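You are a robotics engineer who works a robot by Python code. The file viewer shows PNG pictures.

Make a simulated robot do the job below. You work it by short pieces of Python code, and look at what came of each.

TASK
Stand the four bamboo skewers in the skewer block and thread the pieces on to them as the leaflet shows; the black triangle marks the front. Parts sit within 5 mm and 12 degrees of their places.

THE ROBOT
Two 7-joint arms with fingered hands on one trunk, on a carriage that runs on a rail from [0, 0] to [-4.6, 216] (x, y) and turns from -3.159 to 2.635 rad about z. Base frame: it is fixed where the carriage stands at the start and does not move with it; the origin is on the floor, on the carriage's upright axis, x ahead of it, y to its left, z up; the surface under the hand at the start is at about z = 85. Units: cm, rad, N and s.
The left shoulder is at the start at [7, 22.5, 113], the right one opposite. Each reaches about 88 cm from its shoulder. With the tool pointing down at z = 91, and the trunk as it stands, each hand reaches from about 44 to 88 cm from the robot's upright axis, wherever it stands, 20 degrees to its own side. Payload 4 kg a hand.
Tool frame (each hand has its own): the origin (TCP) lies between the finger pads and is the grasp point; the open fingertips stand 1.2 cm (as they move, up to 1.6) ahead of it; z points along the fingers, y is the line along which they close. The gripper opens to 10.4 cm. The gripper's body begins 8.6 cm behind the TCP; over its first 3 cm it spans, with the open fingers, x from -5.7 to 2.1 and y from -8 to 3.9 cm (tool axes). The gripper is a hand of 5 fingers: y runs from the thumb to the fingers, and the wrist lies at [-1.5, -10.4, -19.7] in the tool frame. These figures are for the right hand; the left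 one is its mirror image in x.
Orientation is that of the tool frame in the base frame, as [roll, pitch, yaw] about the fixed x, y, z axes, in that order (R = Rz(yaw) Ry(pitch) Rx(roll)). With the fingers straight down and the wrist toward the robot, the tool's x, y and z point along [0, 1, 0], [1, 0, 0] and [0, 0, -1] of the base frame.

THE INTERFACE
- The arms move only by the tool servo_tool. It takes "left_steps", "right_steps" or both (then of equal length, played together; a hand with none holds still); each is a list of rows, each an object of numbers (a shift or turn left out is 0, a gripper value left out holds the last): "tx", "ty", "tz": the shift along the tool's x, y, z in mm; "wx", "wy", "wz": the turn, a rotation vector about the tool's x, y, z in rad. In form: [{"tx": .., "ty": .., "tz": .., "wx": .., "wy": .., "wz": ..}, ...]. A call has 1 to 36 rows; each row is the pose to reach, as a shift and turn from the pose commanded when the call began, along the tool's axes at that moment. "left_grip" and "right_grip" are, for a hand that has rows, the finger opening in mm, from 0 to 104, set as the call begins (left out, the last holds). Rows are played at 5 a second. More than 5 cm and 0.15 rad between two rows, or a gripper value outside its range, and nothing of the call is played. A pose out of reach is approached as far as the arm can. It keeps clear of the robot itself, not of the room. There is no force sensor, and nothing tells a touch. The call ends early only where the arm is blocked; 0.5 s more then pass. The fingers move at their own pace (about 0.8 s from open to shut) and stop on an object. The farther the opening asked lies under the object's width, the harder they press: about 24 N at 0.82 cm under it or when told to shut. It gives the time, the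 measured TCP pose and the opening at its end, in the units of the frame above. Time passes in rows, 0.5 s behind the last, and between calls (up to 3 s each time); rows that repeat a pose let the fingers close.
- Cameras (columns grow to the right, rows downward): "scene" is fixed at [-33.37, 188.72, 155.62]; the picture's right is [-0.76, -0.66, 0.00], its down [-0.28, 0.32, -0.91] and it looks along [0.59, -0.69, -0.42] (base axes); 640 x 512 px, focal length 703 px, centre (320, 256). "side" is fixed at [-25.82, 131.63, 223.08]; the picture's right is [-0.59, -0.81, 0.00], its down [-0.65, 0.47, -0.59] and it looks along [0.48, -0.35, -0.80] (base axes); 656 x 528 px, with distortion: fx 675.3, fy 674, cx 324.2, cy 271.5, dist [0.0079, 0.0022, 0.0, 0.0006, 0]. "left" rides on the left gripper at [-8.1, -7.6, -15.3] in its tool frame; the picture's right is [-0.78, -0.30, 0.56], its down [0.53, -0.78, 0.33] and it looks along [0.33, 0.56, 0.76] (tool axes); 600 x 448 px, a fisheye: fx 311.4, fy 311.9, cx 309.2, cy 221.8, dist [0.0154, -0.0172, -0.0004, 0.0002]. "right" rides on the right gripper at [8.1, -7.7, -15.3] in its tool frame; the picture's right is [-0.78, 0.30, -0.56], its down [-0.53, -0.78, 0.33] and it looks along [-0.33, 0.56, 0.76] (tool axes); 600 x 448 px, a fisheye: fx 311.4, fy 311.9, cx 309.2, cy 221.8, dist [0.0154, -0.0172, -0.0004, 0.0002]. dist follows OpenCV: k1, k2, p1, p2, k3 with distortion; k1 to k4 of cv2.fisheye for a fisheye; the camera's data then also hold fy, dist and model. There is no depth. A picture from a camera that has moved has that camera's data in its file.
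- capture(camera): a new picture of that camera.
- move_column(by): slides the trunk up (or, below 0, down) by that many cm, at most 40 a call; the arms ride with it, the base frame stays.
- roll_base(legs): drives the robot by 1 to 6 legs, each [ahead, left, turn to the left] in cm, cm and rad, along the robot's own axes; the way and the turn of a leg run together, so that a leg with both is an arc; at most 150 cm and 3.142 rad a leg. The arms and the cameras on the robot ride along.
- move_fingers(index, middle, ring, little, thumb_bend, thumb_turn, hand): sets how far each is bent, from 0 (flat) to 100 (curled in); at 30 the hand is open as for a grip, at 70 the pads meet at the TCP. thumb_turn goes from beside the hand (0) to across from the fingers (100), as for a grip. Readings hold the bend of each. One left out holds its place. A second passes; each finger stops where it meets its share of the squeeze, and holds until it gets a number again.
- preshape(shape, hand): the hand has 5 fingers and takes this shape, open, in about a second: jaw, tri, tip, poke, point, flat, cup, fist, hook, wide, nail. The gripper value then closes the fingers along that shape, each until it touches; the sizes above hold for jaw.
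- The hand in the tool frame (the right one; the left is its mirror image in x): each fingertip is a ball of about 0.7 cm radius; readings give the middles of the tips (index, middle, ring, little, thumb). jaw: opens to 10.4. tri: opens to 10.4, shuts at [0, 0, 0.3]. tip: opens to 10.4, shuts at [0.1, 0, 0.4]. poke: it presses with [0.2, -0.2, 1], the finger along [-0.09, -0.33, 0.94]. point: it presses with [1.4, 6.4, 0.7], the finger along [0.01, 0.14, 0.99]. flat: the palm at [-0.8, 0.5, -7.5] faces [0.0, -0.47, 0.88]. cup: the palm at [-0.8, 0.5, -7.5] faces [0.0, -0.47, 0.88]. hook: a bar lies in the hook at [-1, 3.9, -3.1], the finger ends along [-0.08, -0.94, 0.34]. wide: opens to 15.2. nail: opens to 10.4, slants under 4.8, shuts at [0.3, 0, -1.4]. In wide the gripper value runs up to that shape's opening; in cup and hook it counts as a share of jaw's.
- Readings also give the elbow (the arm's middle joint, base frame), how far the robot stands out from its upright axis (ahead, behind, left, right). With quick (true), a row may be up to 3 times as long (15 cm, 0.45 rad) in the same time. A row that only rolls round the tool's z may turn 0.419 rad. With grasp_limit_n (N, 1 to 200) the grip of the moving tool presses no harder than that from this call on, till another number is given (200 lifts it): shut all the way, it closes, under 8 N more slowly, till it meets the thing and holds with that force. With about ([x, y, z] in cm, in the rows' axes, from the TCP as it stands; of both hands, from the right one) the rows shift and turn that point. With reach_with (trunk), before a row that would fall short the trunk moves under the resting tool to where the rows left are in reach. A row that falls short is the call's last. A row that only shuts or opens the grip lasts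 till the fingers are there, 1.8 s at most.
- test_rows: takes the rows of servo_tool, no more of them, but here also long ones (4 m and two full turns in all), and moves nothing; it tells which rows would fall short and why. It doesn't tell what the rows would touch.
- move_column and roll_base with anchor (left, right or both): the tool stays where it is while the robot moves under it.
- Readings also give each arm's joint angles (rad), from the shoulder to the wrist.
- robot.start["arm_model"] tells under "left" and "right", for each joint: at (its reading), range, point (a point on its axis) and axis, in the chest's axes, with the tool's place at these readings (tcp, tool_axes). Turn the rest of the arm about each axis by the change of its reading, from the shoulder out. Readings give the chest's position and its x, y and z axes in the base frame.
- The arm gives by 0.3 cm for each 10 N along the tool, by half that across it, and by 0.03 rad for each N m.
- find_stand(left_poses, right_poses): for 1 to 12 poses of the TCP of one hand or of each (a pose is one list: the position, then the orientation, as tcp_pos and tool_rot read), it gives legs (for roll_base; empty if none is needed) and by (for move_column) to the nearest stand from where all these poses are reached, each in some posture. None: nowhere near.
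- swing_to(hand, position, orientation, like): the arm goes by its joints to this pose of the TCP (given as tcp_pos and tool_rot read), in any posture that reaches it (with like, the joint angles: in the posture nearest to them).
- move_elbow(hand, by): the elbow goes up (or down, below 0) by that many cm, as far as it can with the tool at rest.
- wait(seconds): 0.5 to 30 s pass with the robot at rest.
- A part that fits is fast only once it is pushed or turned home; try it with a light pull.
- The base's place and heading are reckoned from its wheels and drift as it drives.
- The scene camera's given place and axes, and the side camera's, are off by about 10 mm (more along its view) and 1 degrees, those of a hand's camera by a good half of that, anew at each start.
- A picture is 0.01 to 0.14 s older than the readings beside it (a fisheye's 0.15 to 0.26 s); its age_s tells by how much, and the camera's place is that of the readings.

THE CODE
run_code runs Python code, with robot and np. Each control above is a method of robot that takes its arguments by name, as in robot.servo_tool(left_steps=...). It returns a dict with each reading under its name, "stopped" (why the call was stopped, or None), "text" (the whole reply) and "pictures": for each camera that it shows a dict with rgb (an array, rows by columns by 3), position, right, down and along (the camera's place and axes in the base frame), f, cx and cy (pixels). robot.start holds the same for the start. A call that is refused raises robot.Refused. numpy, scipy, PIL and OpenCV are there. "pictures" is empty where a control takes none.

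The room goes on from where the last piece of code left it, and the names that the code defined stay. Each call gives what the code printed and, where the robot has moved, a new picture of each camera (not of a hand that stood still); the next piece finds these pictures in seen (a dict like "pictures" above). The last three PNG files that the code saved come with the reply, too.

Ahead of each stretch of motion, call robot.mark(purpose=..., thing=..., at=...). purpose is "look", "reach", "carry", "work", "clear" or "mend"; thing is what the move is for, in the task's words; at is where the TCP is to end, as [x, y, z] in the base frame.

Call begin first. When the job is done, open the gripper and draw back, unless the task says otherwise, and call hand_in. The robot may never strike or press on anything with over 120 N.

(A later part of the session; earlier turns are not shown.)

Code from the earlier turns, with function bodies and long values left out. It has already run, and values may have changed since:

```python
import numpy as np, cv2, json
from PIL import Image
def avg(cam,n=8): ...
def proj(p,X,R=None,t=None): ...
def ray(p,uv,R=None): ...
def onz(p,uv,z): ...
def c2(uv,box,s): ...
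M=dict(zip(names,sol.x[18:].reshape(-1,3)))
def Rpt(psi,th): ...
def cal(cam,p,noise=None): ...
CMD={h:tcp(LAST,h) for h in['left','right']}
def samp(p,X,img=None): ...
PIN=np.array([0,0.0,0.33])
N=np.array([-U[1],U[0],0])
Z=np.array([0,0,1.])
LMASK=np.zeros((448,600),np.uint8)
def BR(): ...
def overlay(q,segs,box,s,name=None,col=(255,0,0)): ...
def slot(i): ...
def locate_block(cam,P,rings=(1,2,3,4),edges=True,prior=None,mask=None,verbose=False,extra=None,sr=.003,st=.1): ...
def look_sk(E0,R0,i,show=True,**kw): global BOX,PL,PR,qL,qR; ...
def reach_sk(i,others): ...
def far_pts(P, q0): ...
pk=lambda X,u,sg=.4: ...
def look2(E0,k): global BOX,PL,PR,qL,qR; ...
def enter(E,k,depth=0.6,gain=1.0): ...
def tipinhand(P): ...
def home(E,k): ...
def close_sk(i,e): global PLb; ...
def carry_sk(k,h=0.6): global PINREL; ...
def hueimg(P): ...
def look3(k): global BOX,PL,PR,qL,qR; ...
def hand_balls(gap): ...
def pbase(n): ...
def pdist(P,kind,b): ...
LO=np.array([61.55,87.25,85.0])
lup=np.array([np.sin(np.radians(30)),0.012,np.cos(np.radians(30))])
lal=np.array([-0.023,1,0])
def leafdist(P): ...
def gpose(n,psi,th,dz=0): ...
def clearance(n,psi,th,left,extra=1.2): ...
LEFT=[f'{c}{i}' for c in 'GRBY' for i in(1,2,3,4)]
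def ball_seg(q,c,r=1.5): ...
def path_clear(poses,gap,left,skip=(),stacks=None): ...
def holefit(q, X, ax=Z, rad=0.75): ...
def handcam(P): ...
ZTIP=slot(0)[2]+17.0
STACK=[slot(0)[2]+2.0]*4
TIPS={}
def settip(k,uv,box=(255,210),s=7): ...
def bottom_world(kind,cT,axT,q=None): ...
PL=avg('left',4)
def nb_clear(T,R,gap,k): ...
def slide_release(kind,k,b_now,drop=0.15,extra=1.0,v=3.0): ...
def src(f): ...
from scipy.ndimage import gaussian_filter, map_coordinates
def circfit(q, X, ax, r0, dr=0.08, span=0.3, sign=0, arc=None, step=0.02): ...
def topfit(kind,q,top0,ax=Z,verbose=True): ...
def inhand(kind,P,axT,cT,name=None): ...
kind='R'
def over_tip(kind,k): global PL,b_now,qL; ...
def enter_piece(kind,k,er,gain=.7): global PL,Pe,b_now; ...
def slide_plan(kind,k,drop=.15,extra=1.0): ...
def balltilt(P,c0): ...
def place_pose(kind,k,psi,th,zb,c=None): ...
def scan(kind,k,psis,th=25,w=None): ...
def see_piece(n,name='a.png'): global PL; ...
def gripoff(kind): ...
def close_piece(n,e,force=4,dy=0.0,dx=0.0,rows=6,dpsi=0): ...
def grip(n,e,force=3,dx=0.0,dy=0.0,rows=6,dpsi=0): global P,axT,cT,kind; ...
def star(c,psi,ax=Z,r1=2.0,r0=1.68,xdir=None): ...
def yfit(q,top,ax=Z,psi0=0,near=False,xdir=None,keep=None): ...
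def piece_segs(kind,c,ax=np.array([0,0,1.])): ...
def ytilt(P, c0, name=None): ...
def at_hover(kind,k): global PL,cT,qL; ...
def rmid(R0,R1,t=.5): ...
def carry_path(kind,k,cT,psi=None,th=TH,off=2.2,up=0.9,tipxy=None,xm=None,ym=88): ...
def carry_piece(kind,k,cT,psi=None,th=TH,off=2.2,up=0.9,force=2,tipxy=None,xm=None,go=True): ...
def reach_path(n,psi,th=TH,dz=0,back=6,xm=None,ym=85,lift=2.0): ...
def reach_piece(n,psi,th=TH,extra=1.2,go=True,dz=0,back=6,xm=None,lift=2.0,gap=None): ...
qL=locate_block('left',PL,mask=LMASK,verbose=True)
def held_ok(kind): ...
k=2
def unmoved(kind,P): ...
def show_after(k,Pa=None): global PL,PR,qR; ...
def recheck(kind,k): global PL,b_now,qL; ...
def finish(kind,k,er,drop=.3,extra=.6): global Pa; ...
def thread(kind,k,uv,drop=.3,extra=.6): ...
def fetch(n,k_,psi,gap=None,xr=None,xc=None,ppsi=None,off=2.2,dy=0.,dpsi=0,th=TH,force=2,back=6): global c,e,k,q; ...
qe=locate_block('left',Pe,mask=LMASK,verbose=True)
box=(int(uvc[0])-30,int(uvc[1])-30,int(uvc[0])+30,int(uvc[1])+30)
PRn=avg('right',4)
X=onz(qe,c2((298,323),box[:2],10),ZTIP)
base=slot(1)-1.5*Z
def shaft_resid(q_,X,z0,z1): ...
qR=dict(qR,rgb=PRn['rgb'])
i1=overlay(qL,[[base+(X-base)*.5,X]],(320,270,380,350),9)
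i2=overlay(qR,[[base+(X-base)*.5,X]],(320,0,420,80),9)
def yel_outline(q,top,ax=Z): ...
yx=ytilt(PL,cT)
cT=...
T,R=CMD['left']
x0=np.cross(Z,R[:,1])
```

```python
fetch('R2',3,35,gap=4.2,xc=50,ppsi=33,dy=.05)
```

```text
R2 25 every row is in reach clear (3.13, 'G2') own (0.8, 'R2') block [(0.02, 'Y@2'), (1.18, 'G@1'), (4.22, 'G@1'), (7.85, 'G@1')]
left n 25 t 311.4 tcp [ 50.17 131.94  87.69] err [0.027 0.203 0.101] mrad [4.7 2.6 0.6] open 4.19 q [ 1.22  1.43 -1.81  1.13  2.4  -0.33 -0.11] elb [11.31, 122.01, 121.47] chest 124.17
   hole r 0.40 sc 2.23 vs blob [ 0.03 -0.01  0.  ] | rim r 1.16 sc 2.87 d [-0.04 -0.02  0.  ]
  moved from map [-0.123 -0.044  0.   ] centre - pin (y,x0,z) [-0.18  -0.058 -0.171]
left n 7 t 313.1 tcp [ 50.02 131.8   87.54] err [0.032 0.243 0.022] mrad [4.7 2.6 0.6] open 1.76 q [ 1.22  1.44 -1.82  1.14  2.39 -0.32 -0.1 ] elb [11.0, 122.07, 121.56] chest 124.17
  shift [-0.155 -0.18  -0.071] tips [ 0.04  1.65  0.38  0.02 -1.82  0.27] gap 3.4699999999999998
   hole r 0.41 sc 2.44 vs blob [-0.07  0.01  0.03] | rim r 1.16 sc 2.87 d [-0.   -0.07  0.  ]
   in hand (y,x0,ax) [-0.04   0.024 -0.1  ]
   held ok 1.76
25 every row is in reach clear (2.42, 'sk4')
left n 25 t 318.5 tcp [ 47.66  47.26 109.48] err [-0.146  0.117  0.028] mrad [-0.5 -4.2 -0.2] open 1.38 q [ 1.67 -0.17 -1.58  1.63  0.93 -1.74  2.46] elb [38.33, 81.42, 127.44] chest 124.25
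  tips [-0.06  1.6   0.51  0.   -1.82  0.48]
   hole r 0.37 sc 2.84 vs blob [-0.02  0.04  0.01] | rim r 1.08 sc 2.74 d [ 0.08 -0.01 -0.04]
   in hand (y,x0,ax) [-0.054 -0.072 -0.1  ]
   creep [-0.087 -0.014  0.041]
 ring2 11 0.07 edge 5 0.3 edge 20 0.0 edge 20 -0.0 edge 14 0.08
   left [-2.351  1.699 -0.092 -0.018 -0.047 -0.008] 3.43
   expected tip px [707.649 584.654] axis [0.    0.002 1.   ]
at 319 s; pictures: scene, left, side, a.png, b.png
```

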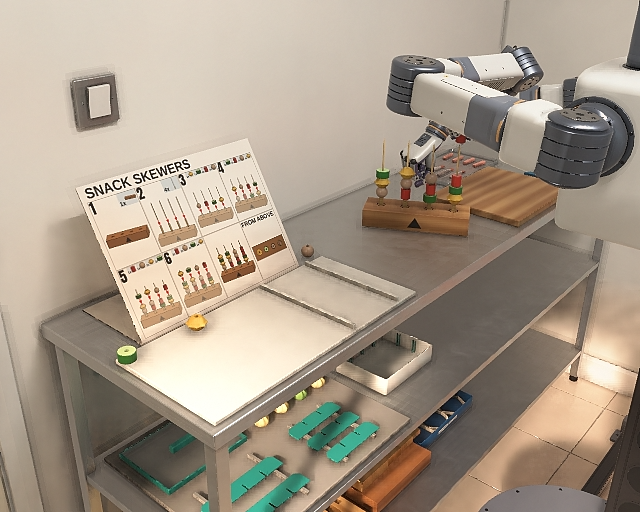

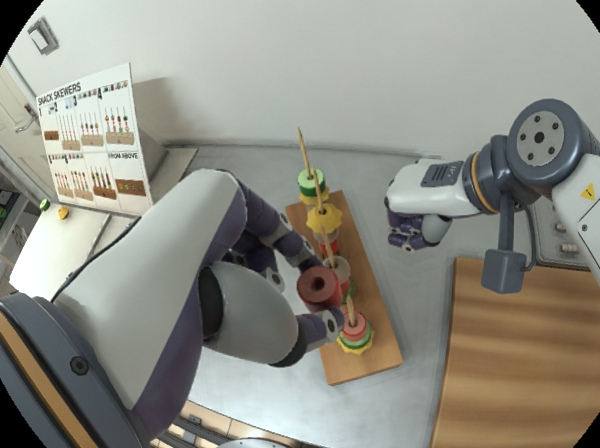

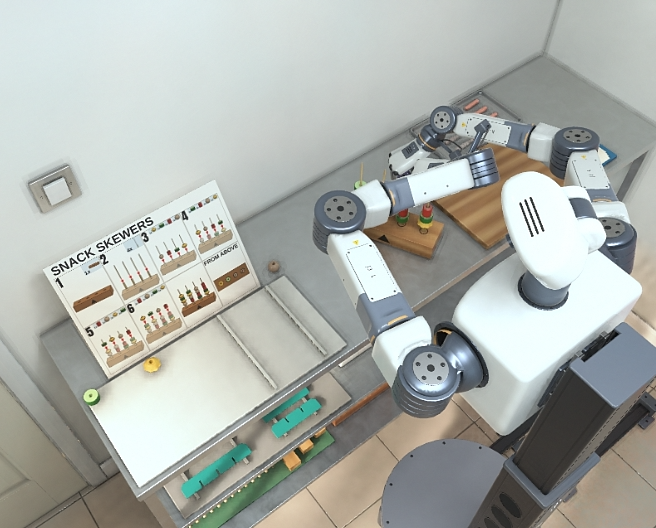

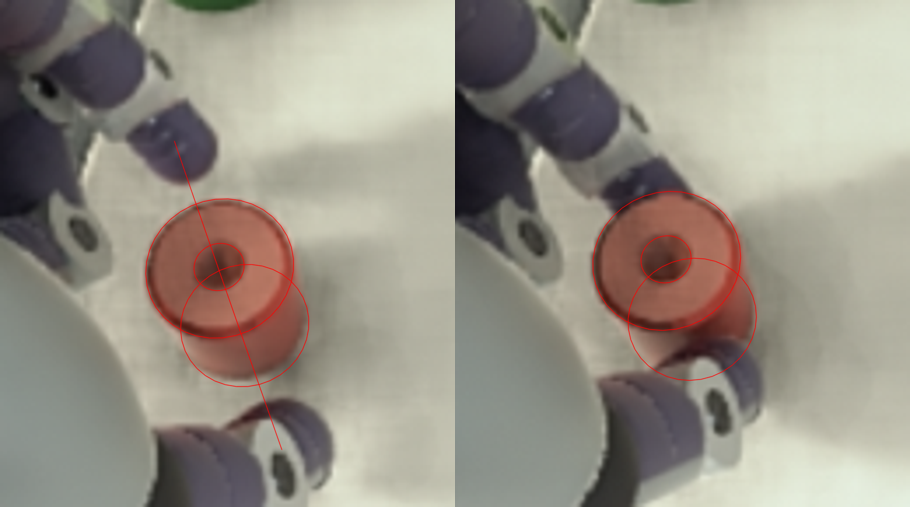

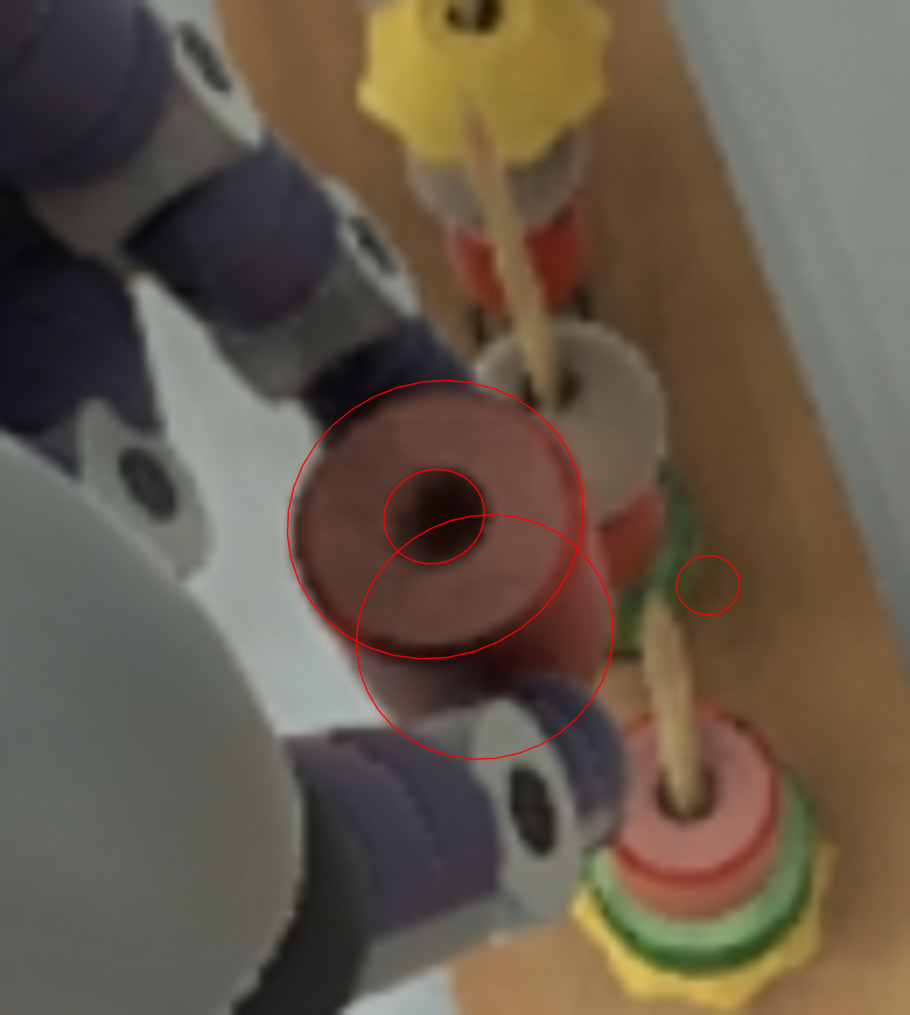

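```python
cT=cT+np.array([0.02,0,0])
thread(kind,k,(654,594),drop=.25,extra=1.0)
```

```text
tip 4 lean (u,n) [0.042 0.042]
left n 5 t 319.9 tcp [ 48.73  45.88 108.93] err [-0.058  0.066 -0.039] mrad [-1.5 -2.7 -0.1] open 1.38 q [ 1.66 -0.2  -1.59  1.56  0.91 -1.71  2.43] elb [38.48, 80.19, 127.0] chest 124.25
   bottom - tip (u,n,z) [0.03  0.104 0.355]
left n 8 t 321.9 tcp [ 48.73  45.77 104.23] err [-0.071  0.045 -0.085] mrad [-0.5 -4.2 -0.2] open 1.38 q [ 1.56 -0.21 -1.63  1.55  0.82 -1.7   2.45] elb [38.28, 79.87, 123.08] chest 123.68
   piece moved in the hand by 0.05
  slide clear (0.71, 'sk4') open (1.23, 'sk4')
left n 4 t 323.2 tcp [ 48.78  45.6  101.48] err [-0.021 -0.067 -0.055] mrad [-1.5 -2.7 -0.1] open 1.38 q [ 1.47 -0.21 -1.63  1.53  0.72 -1.7   2.43] elb [38.25, 79.86, 120.04] chest 123.97
   [-0.06, 1.6, 0.51] [0.0, -1.82, 0.48]
left n 1 t 324.6 tcp [ 48.78  45.62 101.48] err [-0.021 -0.047 -0.055] mrad [-1.1 -1.4  1.5] open 3.4 q [ 1.47 -0.21 -1.63  1.53  0.72 -1.7   2.43] elb [38.04, 79.69, 120.39] chest 123.98
at 325 s; pictures: scene, left, side, a.png
```

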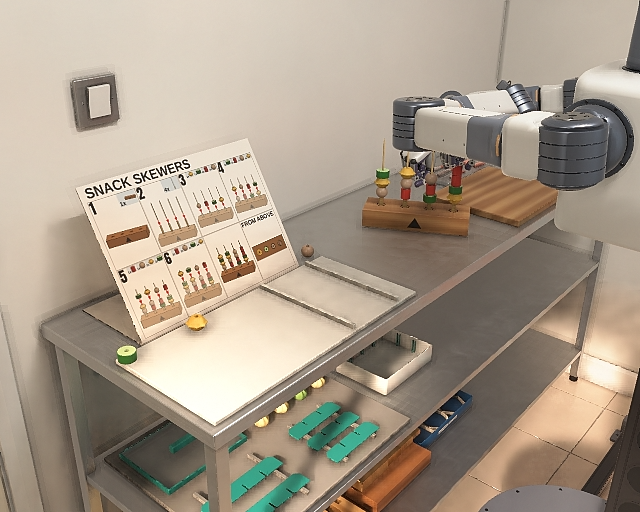

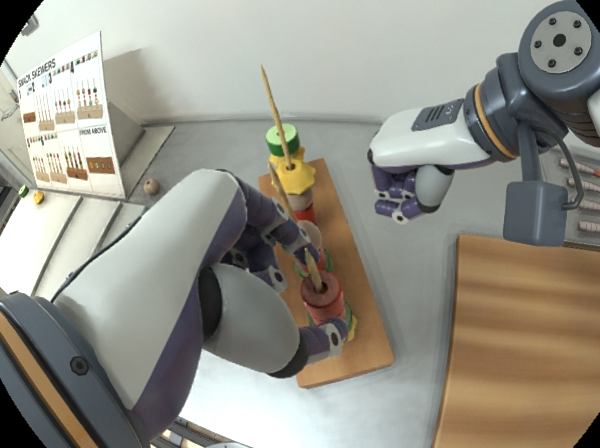

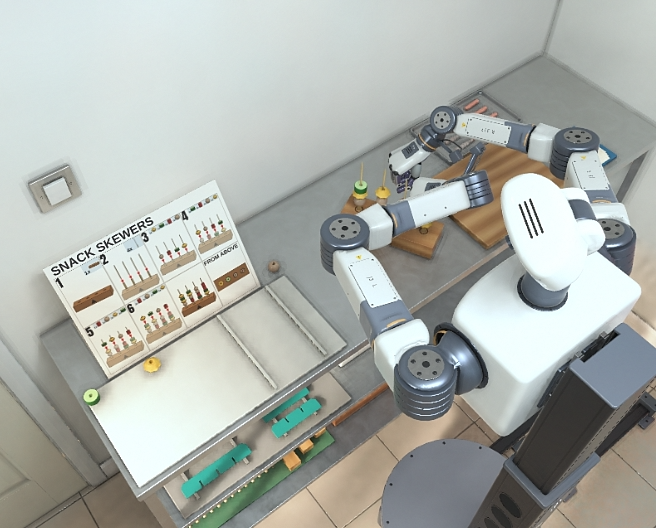

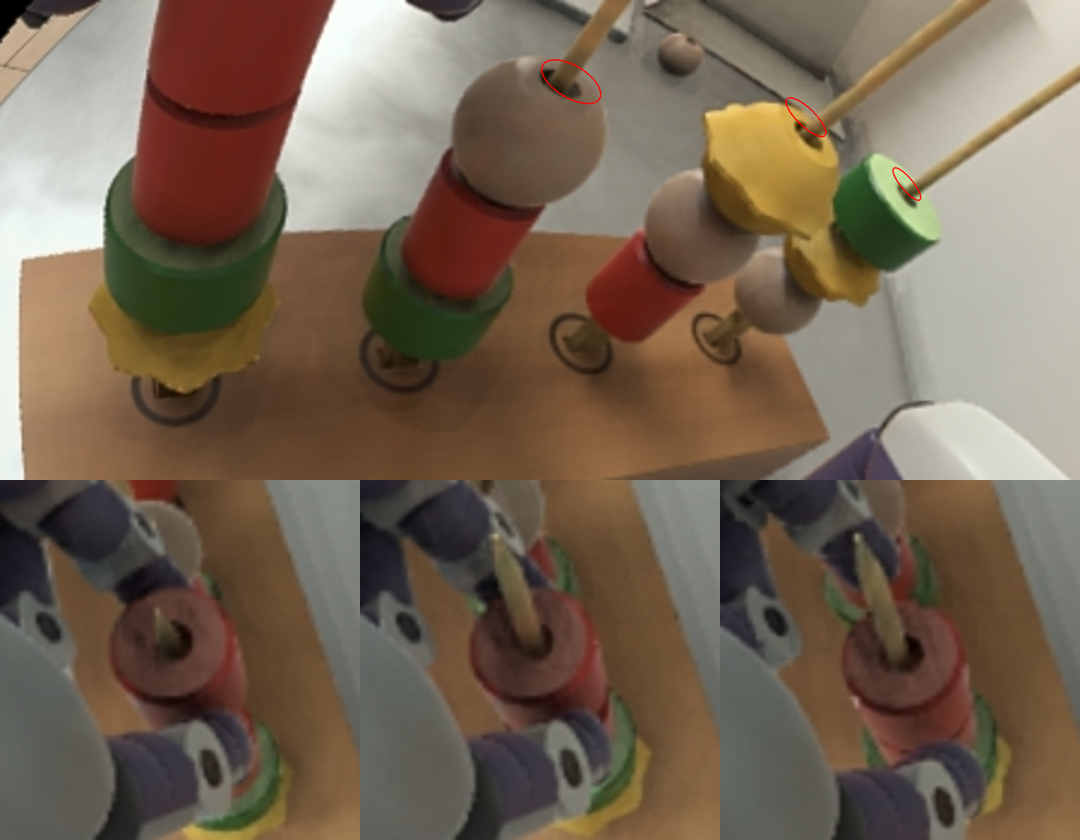

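```python
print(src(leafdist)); print({k_:np.round(v,1) for k_,v in M.items() if not k_[0] in 'GRBYht'})
PL=avg('left',6); qL=locate_block('left',PL,mask=LMASK); PS=avg('side',6); PC=avg('scene',6); PR=avg('right',6); qR=dict(qR,rgb=PR['rgb'])
qS=cal('side',PS); qC=cal('scene',PC); cB=pbase('B4')+1.35*Z; ims=[]; rays=[]
for q_,w in ((qL,45),(qR,45),(qS,45),(qC,45)):
    d=q_['position']-cB; d/=np.linalg.norm(d); cb,rb,sb=circfit(q_,cB,d,1.46,.06,.5,step=.03); uv=proj(q_,cb)[0]; rays.append((q_,uv)); print((cb-cB).round(2),round(rb,2),round(sb,2))
    ims.append(overlay(q_,ball_seg(q_,cB,1.46),(int(uv[0])-w,int(uv[1])-w,int(uv[0])+w,int(uv[1])+w),6))
Image.fromarray(np.vstack([np.hstack(ims[:2]),np.hstack(ims[2:])])).save('a.png')
for th in (25,15,10):
    print('B4',th,[(p,round(float(clearance('B4',p,th,LEFT)[0]),2)) for p in (55,62,70,80,90,100,110)])
    scan('B',2,[29],th=th,w=2.2)
```

```text
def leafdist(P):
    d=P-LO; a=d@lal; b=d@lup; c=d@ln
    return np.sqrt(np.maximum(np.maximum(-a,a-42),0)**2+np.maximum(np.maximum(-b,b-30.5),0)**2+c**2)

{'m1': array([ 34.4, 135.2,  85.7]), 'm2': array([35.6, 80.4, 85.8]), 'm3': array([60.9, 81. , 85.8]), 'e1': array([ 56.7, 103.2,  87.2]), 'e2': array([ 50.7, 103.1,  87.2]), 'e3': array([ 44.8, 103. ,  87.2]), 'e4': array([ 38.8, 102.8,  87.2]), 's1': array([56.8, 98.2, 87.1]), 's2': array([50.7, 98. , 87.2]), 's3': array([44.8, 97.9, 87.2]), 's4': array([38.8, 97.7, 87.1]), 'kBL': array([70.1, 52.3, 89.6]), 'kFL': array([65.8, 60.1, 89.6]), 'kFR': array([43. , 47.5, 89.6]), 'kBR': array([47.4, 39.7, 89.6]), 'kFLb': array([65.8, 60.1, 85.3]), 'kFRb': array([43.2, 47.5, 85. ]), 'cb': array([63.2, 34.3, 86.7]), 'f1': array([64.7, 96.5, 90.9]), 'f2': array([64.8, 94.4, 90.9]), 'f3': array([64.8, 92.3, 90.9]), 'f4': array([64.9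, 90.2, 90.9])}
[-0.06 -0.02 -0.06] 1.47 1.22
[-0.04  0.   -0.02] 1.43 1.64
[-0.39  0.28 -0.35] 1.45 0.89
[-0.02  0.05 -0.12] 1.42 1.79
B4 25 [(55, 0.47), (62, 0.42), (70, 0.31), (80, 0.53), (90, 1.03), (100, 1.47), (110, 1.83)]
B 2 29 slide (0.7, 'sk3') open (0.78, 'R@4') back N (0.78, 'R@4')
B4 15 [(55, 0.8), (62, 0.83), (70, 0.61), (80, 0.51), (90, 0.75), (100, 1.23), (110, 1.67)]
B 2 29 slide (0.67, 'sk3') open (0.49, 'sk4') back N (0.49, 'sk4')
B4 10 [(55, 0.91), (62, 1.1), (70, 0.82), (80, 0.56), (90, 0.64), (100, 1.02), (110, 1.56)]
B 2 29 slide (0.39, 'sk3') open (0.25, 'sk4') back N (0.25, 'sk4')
at 325 s; pictures: a.png
```

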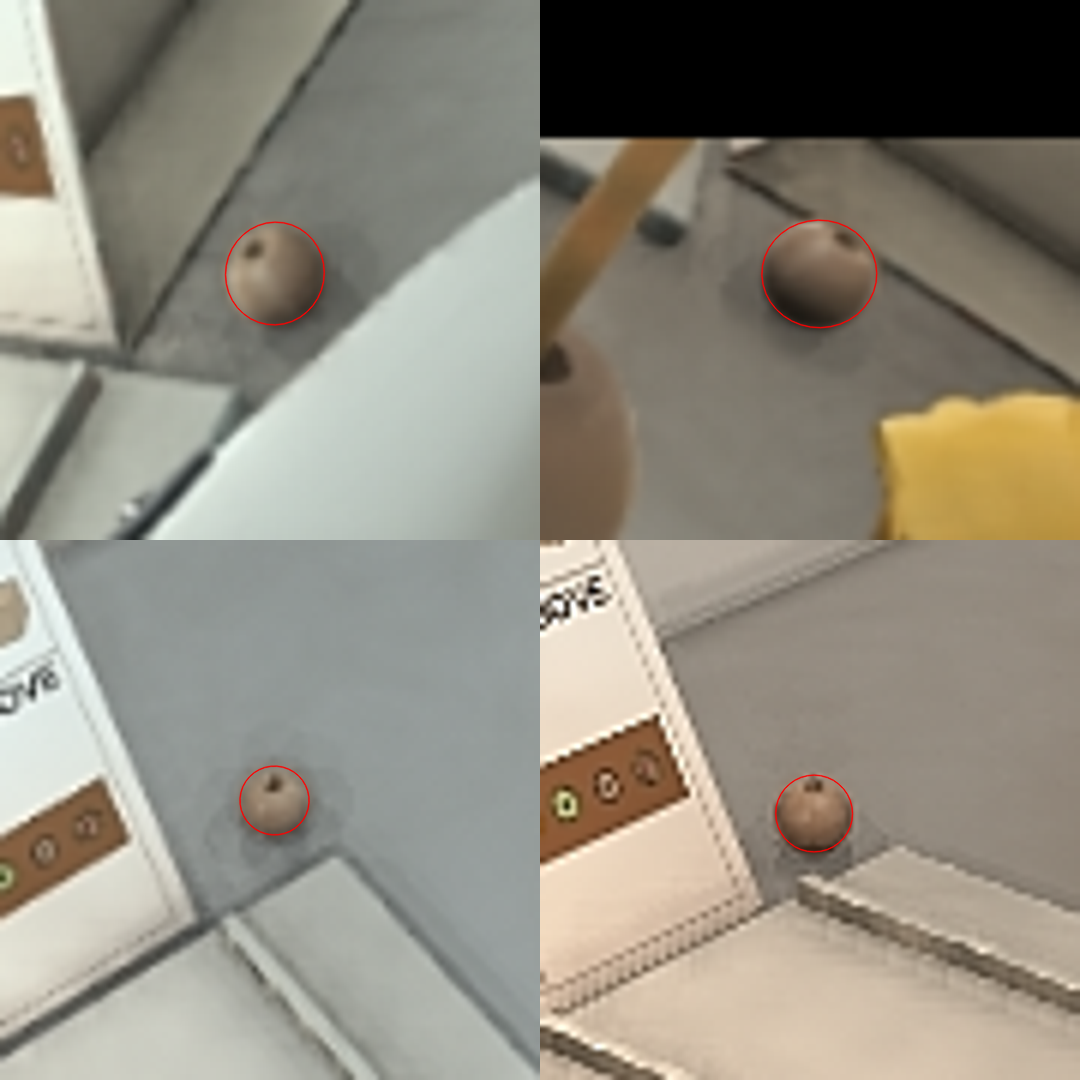

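```python
print(LO,lal,lup)
E=[[LO+42*lal,LO+42*lal+30.5*lup],[LO,LO+30.5*lup],[LO,LO+42*lal]]
for psi in (90,100,110):
    print(psi,end=' '); pL=reach_piece('B4',psi,go=False,gap=4.0,back=7,lift=0.5)
T,R=pL[-1]; Pb,Rr=hand_balls(4.0); an=np.linspace(0,2*np.pi,13)
T,R=gpose('B4',100,25); W=T+Pb@R.T
def balls(q_): return [ball_seg(q_,w,r_)[0] for w,r_ in zip(W[:36:2],Rr[:36:2])]
i1=overlay(qL,E+balls(qL),(10,20,210,220),4); i2=overlay(qS,E+balls(qS),(190,150,390,350),4); Image.fromarray(np.hstack([i1,i2])).save('a.png')
```

```text
[61.55 87.25 85.  ] [-0.023  1.     0.   ] [0.5   0.012 0.866]
90 B4 15 every row is in reach clear (1.07, 'leaf') own (0.38, 'B4') block [(0.72, 'R@4'), (2.77, 'R@4'), (5.43, 'R@4'), (7.4, 'R@4')]
100 B4 16 every row is in reach clear (1.52, 'leaf') own (0.38, 'B4') block [(0.7, 'R@4'), (2.64, 'R@4'), (5.25, 'R@4'), (6.93, 'R@4')]
110 B4 17 every row is in reach clear (1.89, 'leaf') own (0.38, 'B4') block [(0.71, 'R@4'), (2.71, 'R@4'), (5.3, 'R@4'), (6.73, 'R@4')]
at 325 s; pictures: scene, side, a.png
```

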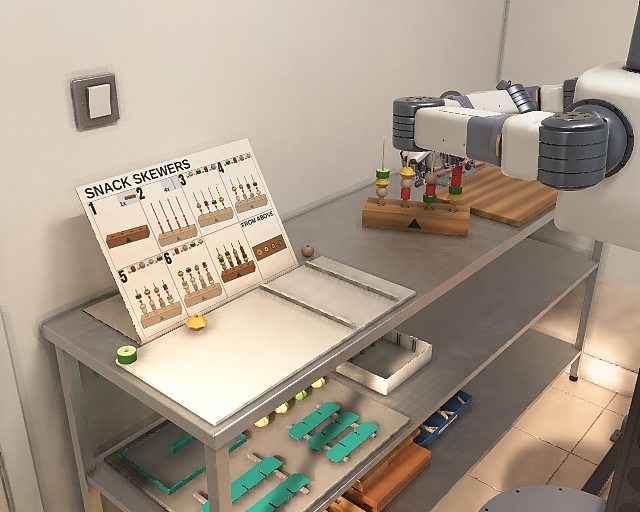

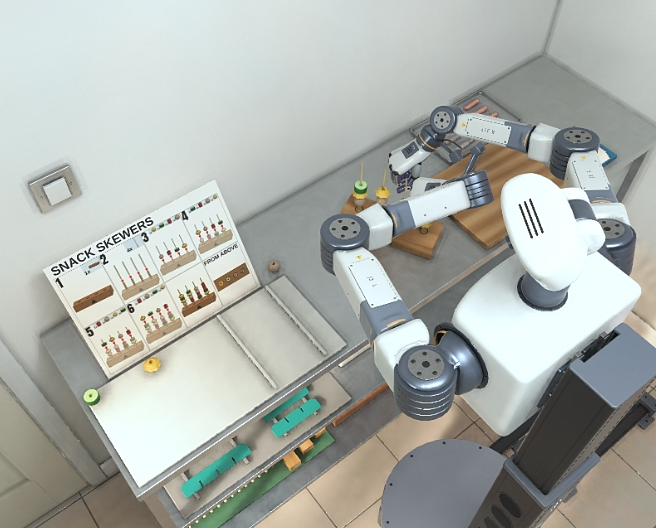

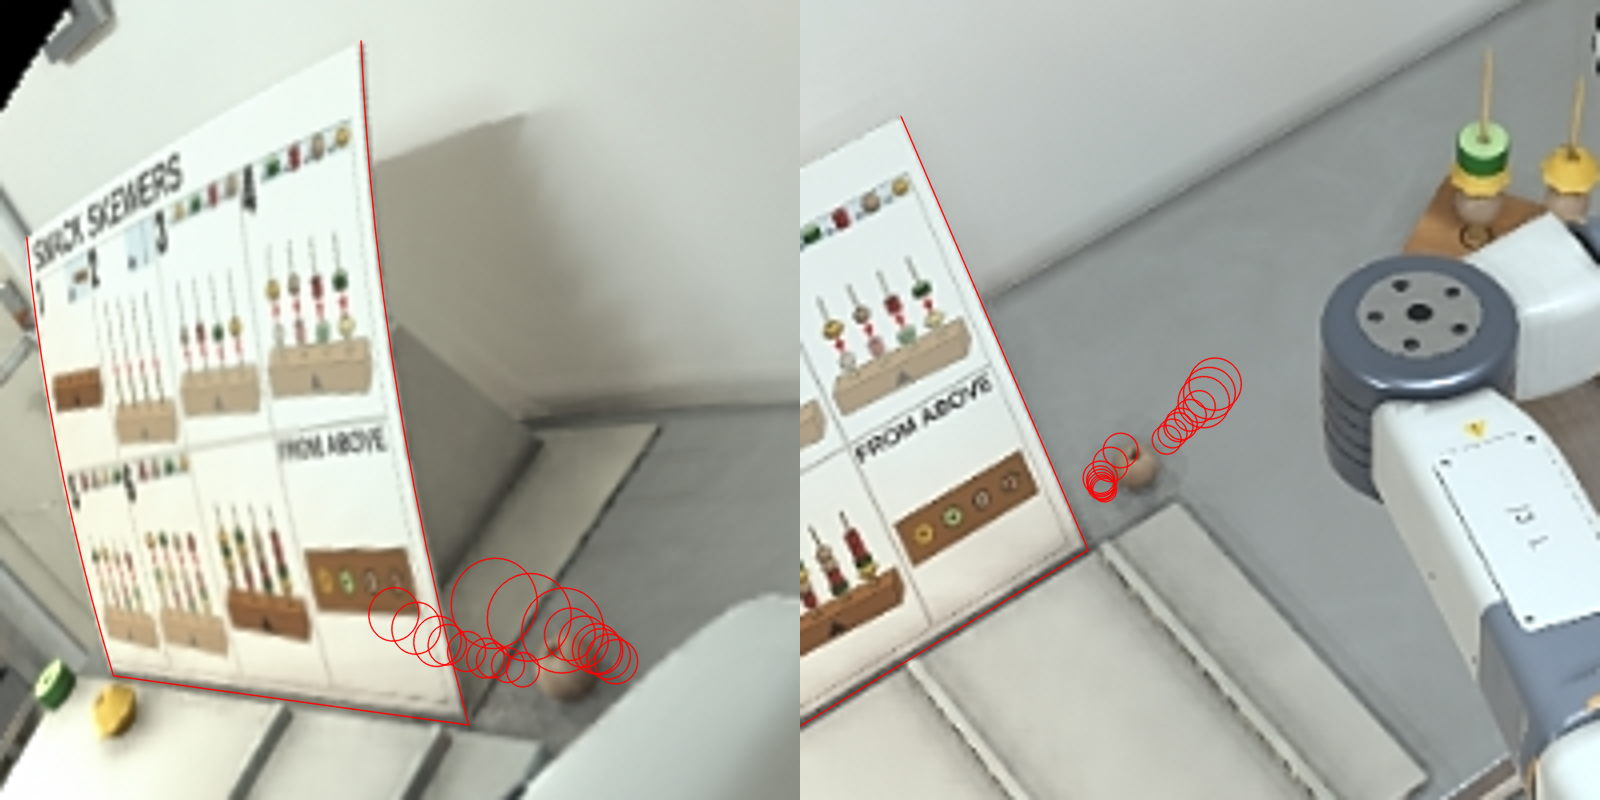

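```python
M['B4']=M['B4']+np.array([-.03,-.08,0])
reach_piece('B4',100,gap=4.1,back=7,lift=0.5)
e,q,c=see_piece('B4')
```

```text
B4 16 every row is in reach clear (1.57, 'leaf') own (0.43, 'B4') block [(0.75, 'R@4'), (2.67, 'R@4'), (5.26, 'R@4'), (6.9, 'R@4')]
left n 16 t 328.1 tcp [64.24 81.5  86.73] err [-0.092 -0.036  0.201] mrad [ 0.3  1.4 -2.7] open 3.85 q [ 1.22  0.19 -1.61  1.11  0.69 -1.78  2.85] elb [37.17, 93.61, 112.11] chest 124.16
   hole r 0.40 sc 3.00 vs blob [ 0.01 -0.02  0.  ]
  moved from map [ 0.105 -0.02   0.   ] centre - pin (y,x0,z) [ 0.025 -0.171 -0.102]
at 328 s; pictures: scene, left, side, a.png
```

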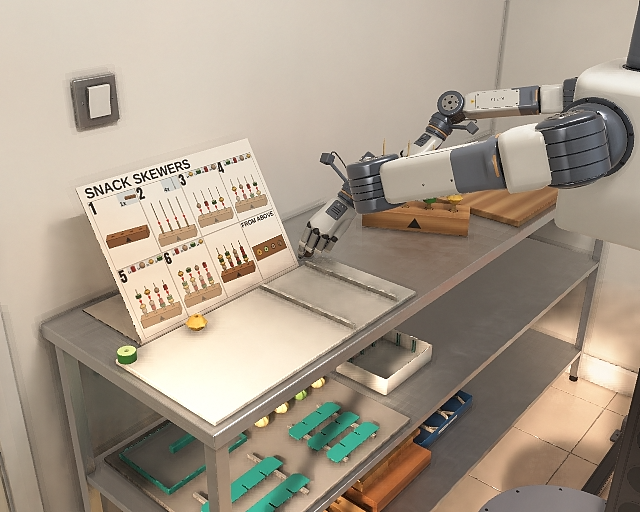

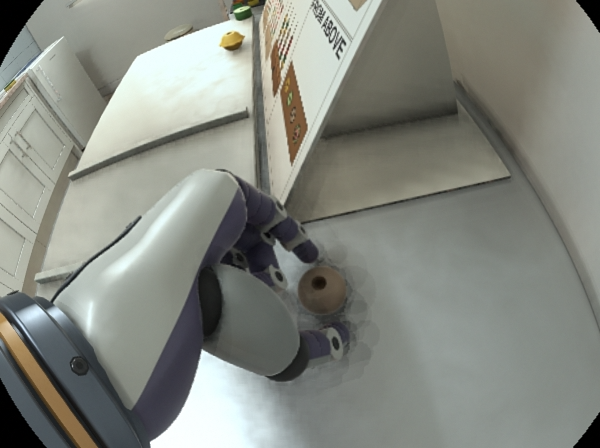

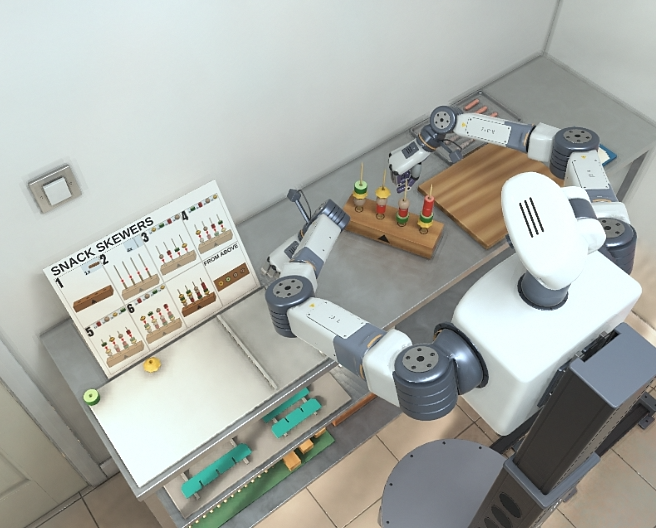

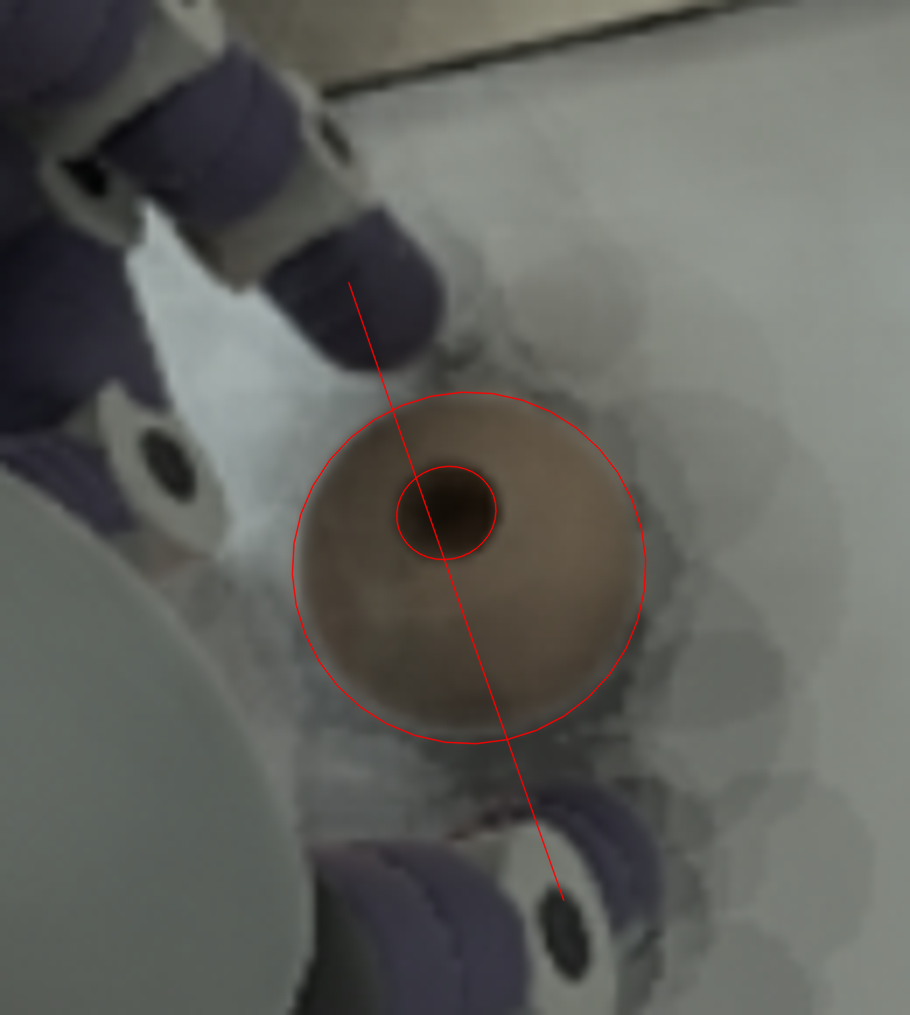

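```python
k=2
grip('B4',e,force=3,dy=.08,dx=.06)
Image.open('b.png').resize((455,507)).save('a.png')
if held_ok(kind):
    pL=carry_piece(kind,k,cT,tipxy=TIPS[k],off=2.4,go=False)
    if path_clear(pL,2.4,LEFT)[0]>1.0:
        carry_piece(kind,k,cT,tipxy=TIPS[k],off=2.4); at_hover(kind,k)
```

```text
left n 6 t 329.6 tcp [64.36 81.52 86.58] err [-0.081 -0.04   0.153] mrad [ 0.3  1.4 -2.7] open 1.86 q [ 1.22  0.19 -1.61  1.11  0.69 -1.77  2.85] elb [37.17, 93.61, 112.11] chest 124.16
  shift [ 0.109  0.025 -0.102] tips [ 0.09  1.54  0.39 -0.04 -2.03  0.3 ] gap 3.57
   hole r 0.41 sc 2.66 vs blob [-0.01 -0.01  0.01]
   in hand (y,x0,ax) [-0.196 -0.041  0.   ]
   held ok 1.86
16 every row is in reach clear (2.92, 'sk3')
16 every row is in reach clear (2.92, 'sk3')
left n 16 t 333.1 tcp [ 52.67  50.98 109.07] err [-0.057  0.018 -0.082] mrad [ 3.2 -0.9  2.1] open 0.01 q [ 1.57 -0.02 -1.52  1.64  0.82 -1.67  2.25] elb [39.48, 86.13, 124.47] chest 124.23
  tips [-0.15  0.39  0.44  0.01 -0.9   0.31]
   hole r 0.38 sc 2.48 vs blob [ 0.16  0.05 -0.08]
   in hand (y,x0,ax) [-0.067  0.051  0.   ]
   creep [ 0.084  0.129 -0.039]
   outline centre - hole-based centre (y,x0) [-0.085  0.195] r 1.48 sc 1.48
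 ring2 16 0.08 edge 15 0.36 edge 20 -0.18 edge 20 -0.0 edge 20 -0.13 edge 11 0.72
   left [ 0.492  2.741 -1.291 -0.019  0.047 -0.066] 8.66
   expected tip px [741.166 558.813] axis [ 0.002 -0.006  1.   ]
at 333 s; pictures: scene, left, side, a.png, b.png
```

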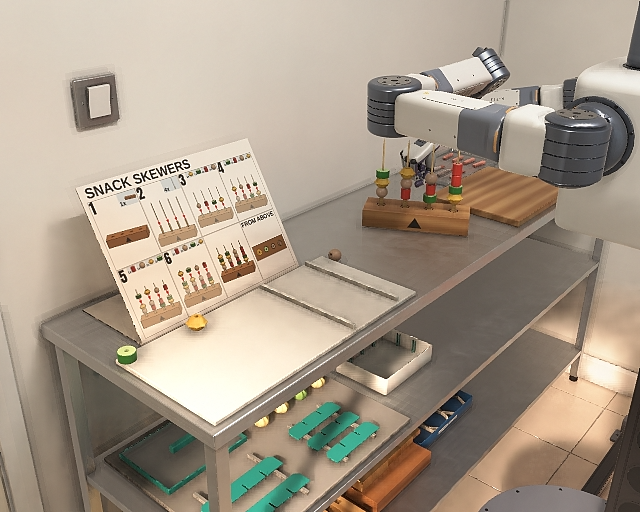

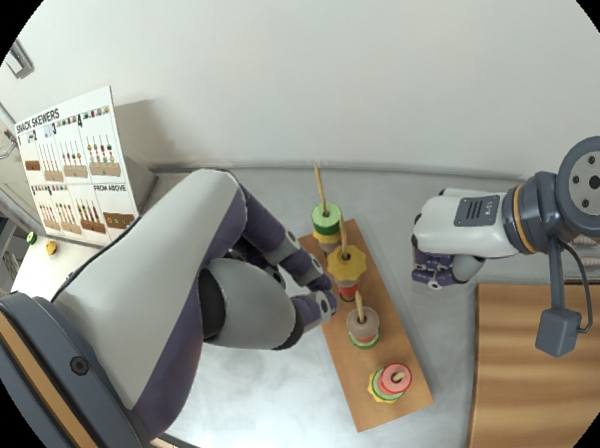

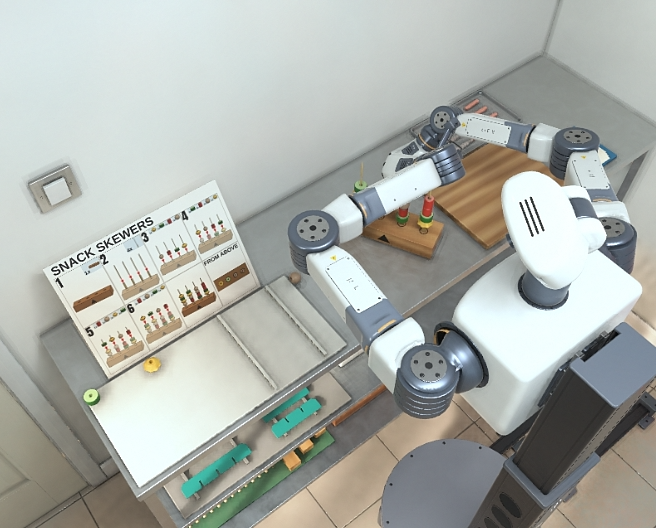

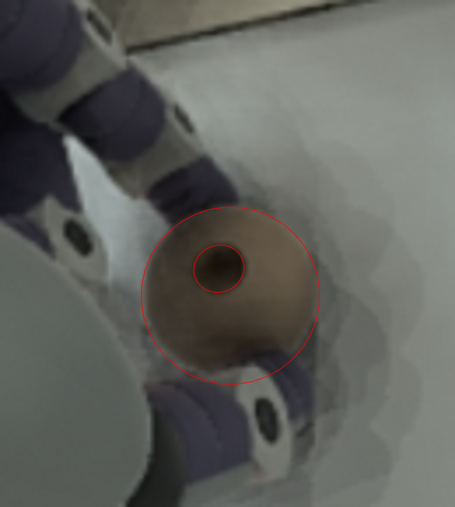

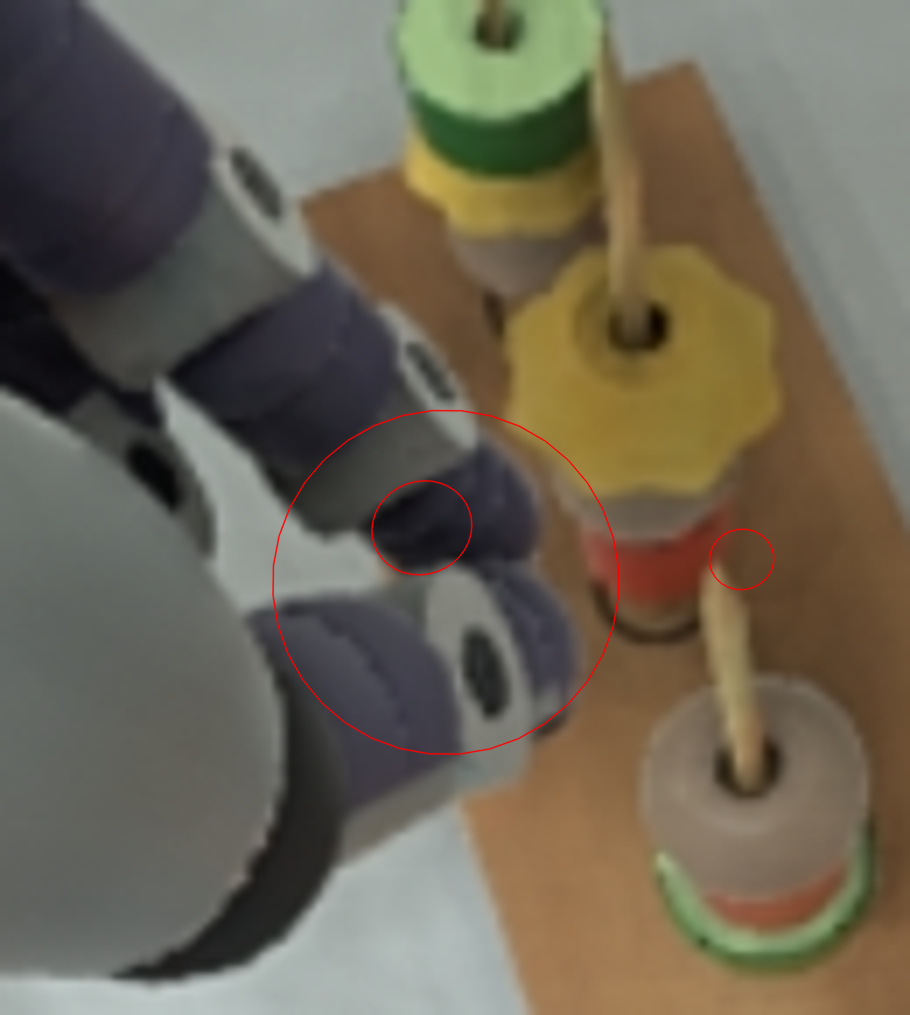

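```python
LEFT.append('B4')
PL=avg('left',8); qL=locate_block('left',PL,mask=LMASK); PS=avg('side',10); PC=avg('scene',10); PR=avg('right',8); qR=dict(qR,rgb=PR['rgb'])
qS=cal('side',PS); qC=cal('scene',PC)
def tri2(rays):
    A=np.zeros((3,3)); b_=np.zeros(3)
    for q_,uv,w in rays:
        d=ray(q_,uv); d=d/np.linalg.norm(d); Pm=(np.eye(3)-np.outer(d,d))*w; A+=Pm; b_+=Pm@q_['position']
    return np.linalg.solve(A,b_)
cB=tri2([(qS,(295,278),1),(qC,(334,255),1)]); print(cB, onz(qC,(334,255),86.25), onz(qS,(295,278),86.25))
cB=onz(qC,(334,255),86.25); ims=[]
for q_,w in ((qL,30),(qR,30),(qS,30),(qC,30)):
    uv=proj(q_,cB)[0]; print(uv)
    ims.append(overlay(q_,ball_seg(q_,cB,1.46),(int(uv[0])-w,int(uv[1])-w,int(uv[0])+w,int(uv[1])+w),9))
Image.fromarray(np.vstack([np.hstack(ims[:2]),np.hstack(ims[2:])])).save('a.png')
Image.fromarray(PR['rgb']).resize((1200,896),Image.BICUBIC).save('b.png')
```

```text
[58.233 79.399 86.172] [58.262 79.523 86.25 ] [58.077 79.388 86.25 ]
[174.246 277.437]
[276.861   7.781]
[294.136 277.778]
[334. 255.]
at 333 s; pictures: a.png, b.png
```

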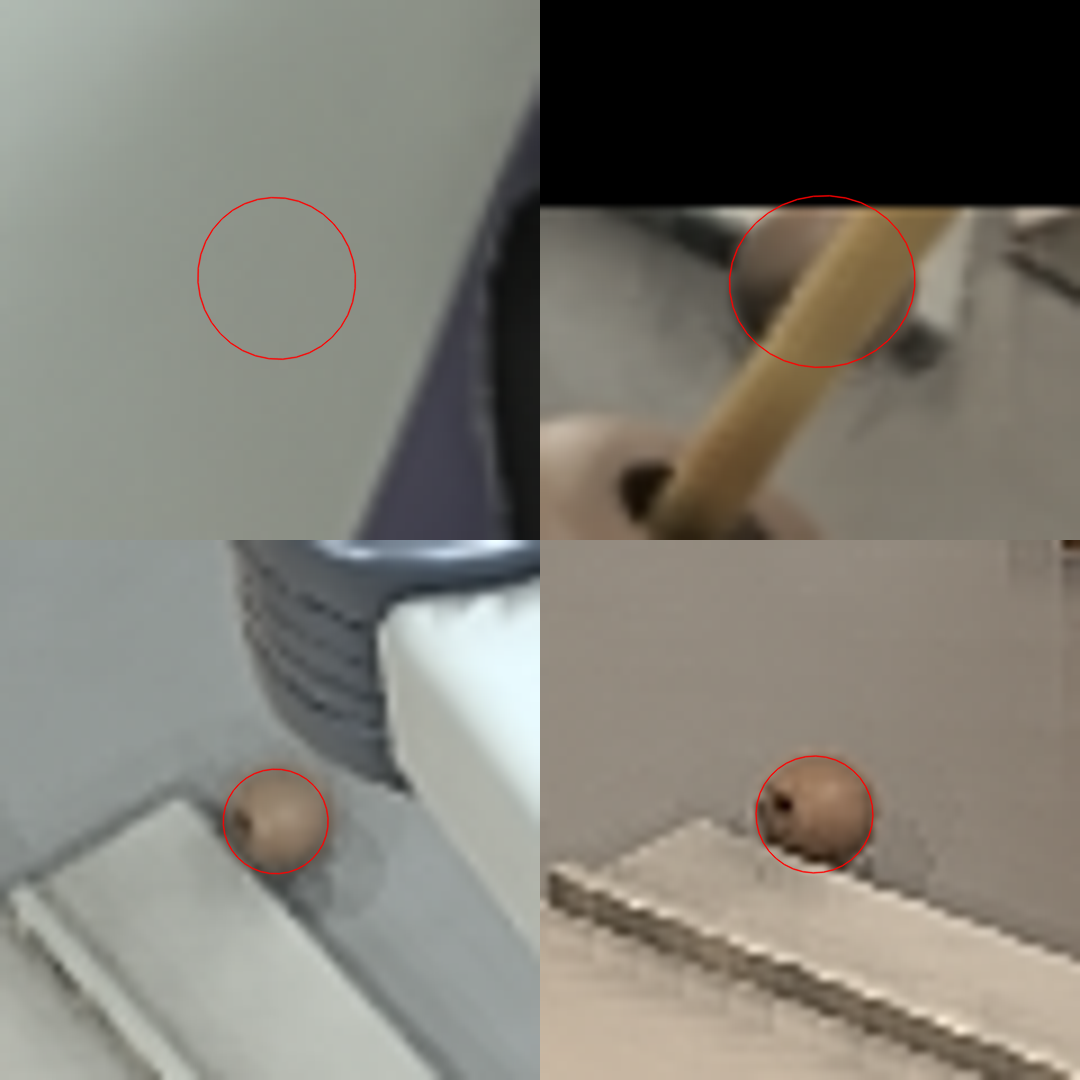

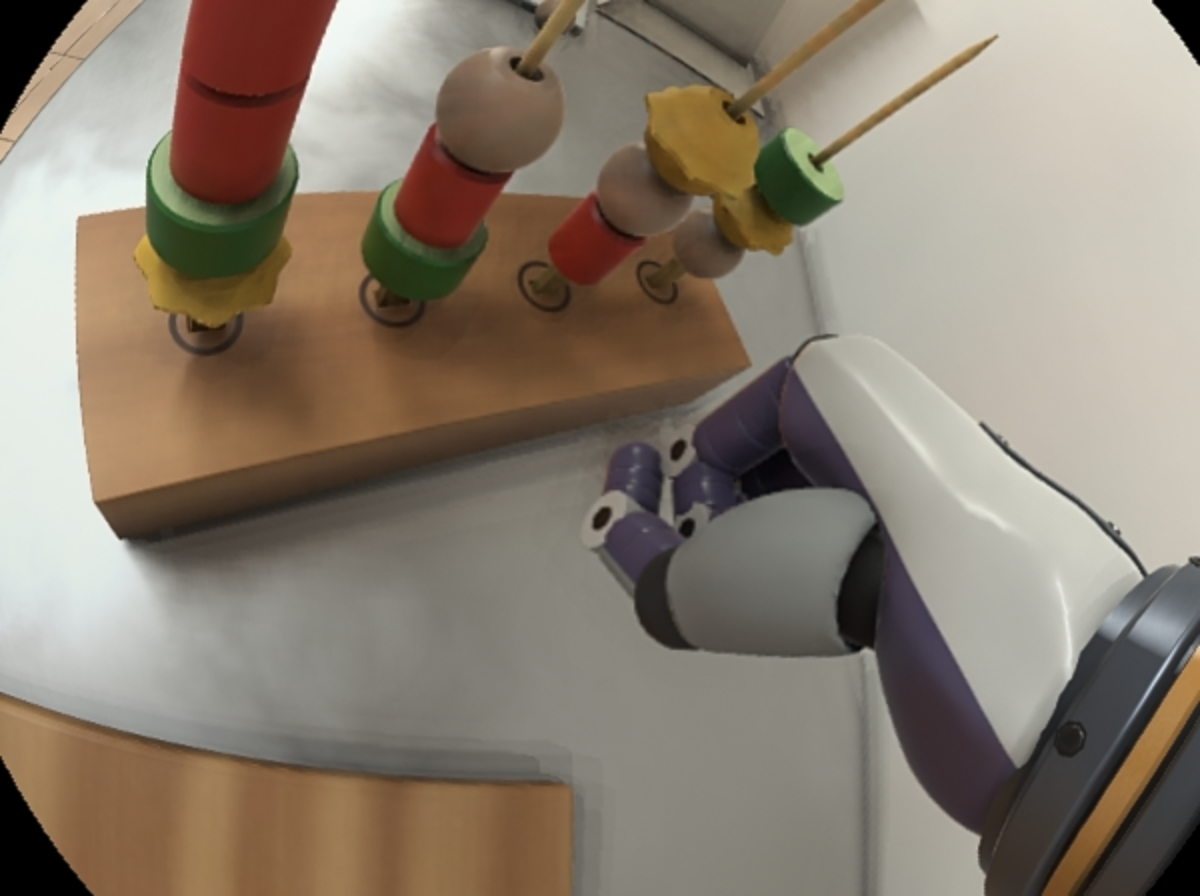

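```python
def boxuv(q_,w,px,s=9):
    uv=proj(q_,cB)[0]; return c2(px,(int(uv[0])-w,int(uv[1])-w),s)
hS=boxuv(qS,30,(241,824-540)); hC=boxuv(qC,30,(782-540,803-540))
cs=[]
for q_ in (qS,qC):
    d=q_['position']-cB; d/=np.linalg.norm(d); cb,rb,sb=circfit(q_,cB,d,1.44,.04,.2,step=.03); cs.append((q_,proj(q_,cb)[0],1)); print(cb-cB,rb,sb)
c4=tri2(cs); h4=tri2([(qS,hS,1),(qC,hC,1)]); a4=h4-c4; print(c4,h4,a4,np.linalg.norm(a4)); a4/=np.linalg.norm(a4)
print('tilt',np.degrees(np.arccos(a4[2])),'azimuth',np.degrees(np.arctan2(a4[1],a4[0])))
# the rail next to it
for q_,px in ((qS,[(12,890-540),(165,1075-540)]),(qC,[(558-540,868-540),(1060-540,1070-540)])):
    print([onz(q_,boxuv(q_,30,p),86.9).round(1) for p in px])
def traydist(W):
    box=lambda lo,hi:np.linalg.norm(np.maximum(np.maximum(np.array(lo)-W,W-np.array(hi)),0),axis=1)
    return np.minimum(np.minimum(box((34,80.9,84),(61,136,85.8)),box((35,86.3,84),(60.5,87.7,87.0))),W[:,2]-84.85)
def posefor(c,psi,th): R=Rpt(psi,th); return c-R@PIN,R
for th in (20,25,30,35):
    T,R=posefor(np.r_[c4[:2],86.15],-6,th); Pb,Rr=hand_balls(4.2); W=T+Pb@R.T; d=traydist(W)-Rr; print(th,'tray',d.min().round(2),Pb[d.argmin()],'rest',d[36:].min().round(2),'leaf',(leafdist(W)-Rr).min().round(2))
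```

```text
[-0.068 -0.055 -0.021] 1.4800021599891136 0.9911955150635476
[-0.086 -0.143  0.114] 1.4000100538537459 1.7040235598748643
[58.036 79.558 86.476] [58.396 80.598 86.893] [0.36  1.039 0.418] 1.1762899638498292
tilt 69.19283626791312 azimuth 70.91253627766592
[array([60.3, 86.9, 86.9]), array([52.7, 87. , 86.9])]
[array([60. , 87.1, 86.9]), array([44.5, 87. , 86.9])]
20 tray 0.18 [ 0.  -2.9  0.3] rest 1.44 leaf 2.83
25 tray 0.17 [ 0.  -2.9  0.3] rest 0.88 leaf 2.4
30 tray 0.17 [ 0.  -2.9  0.3] rest 0.33 leaf 1.98
35 tray -0.19 [ 4.3  1.6 -4.5] rest -0.19 leaf 1.58
at 333 s; pictures: none, as the robot has not moved
```

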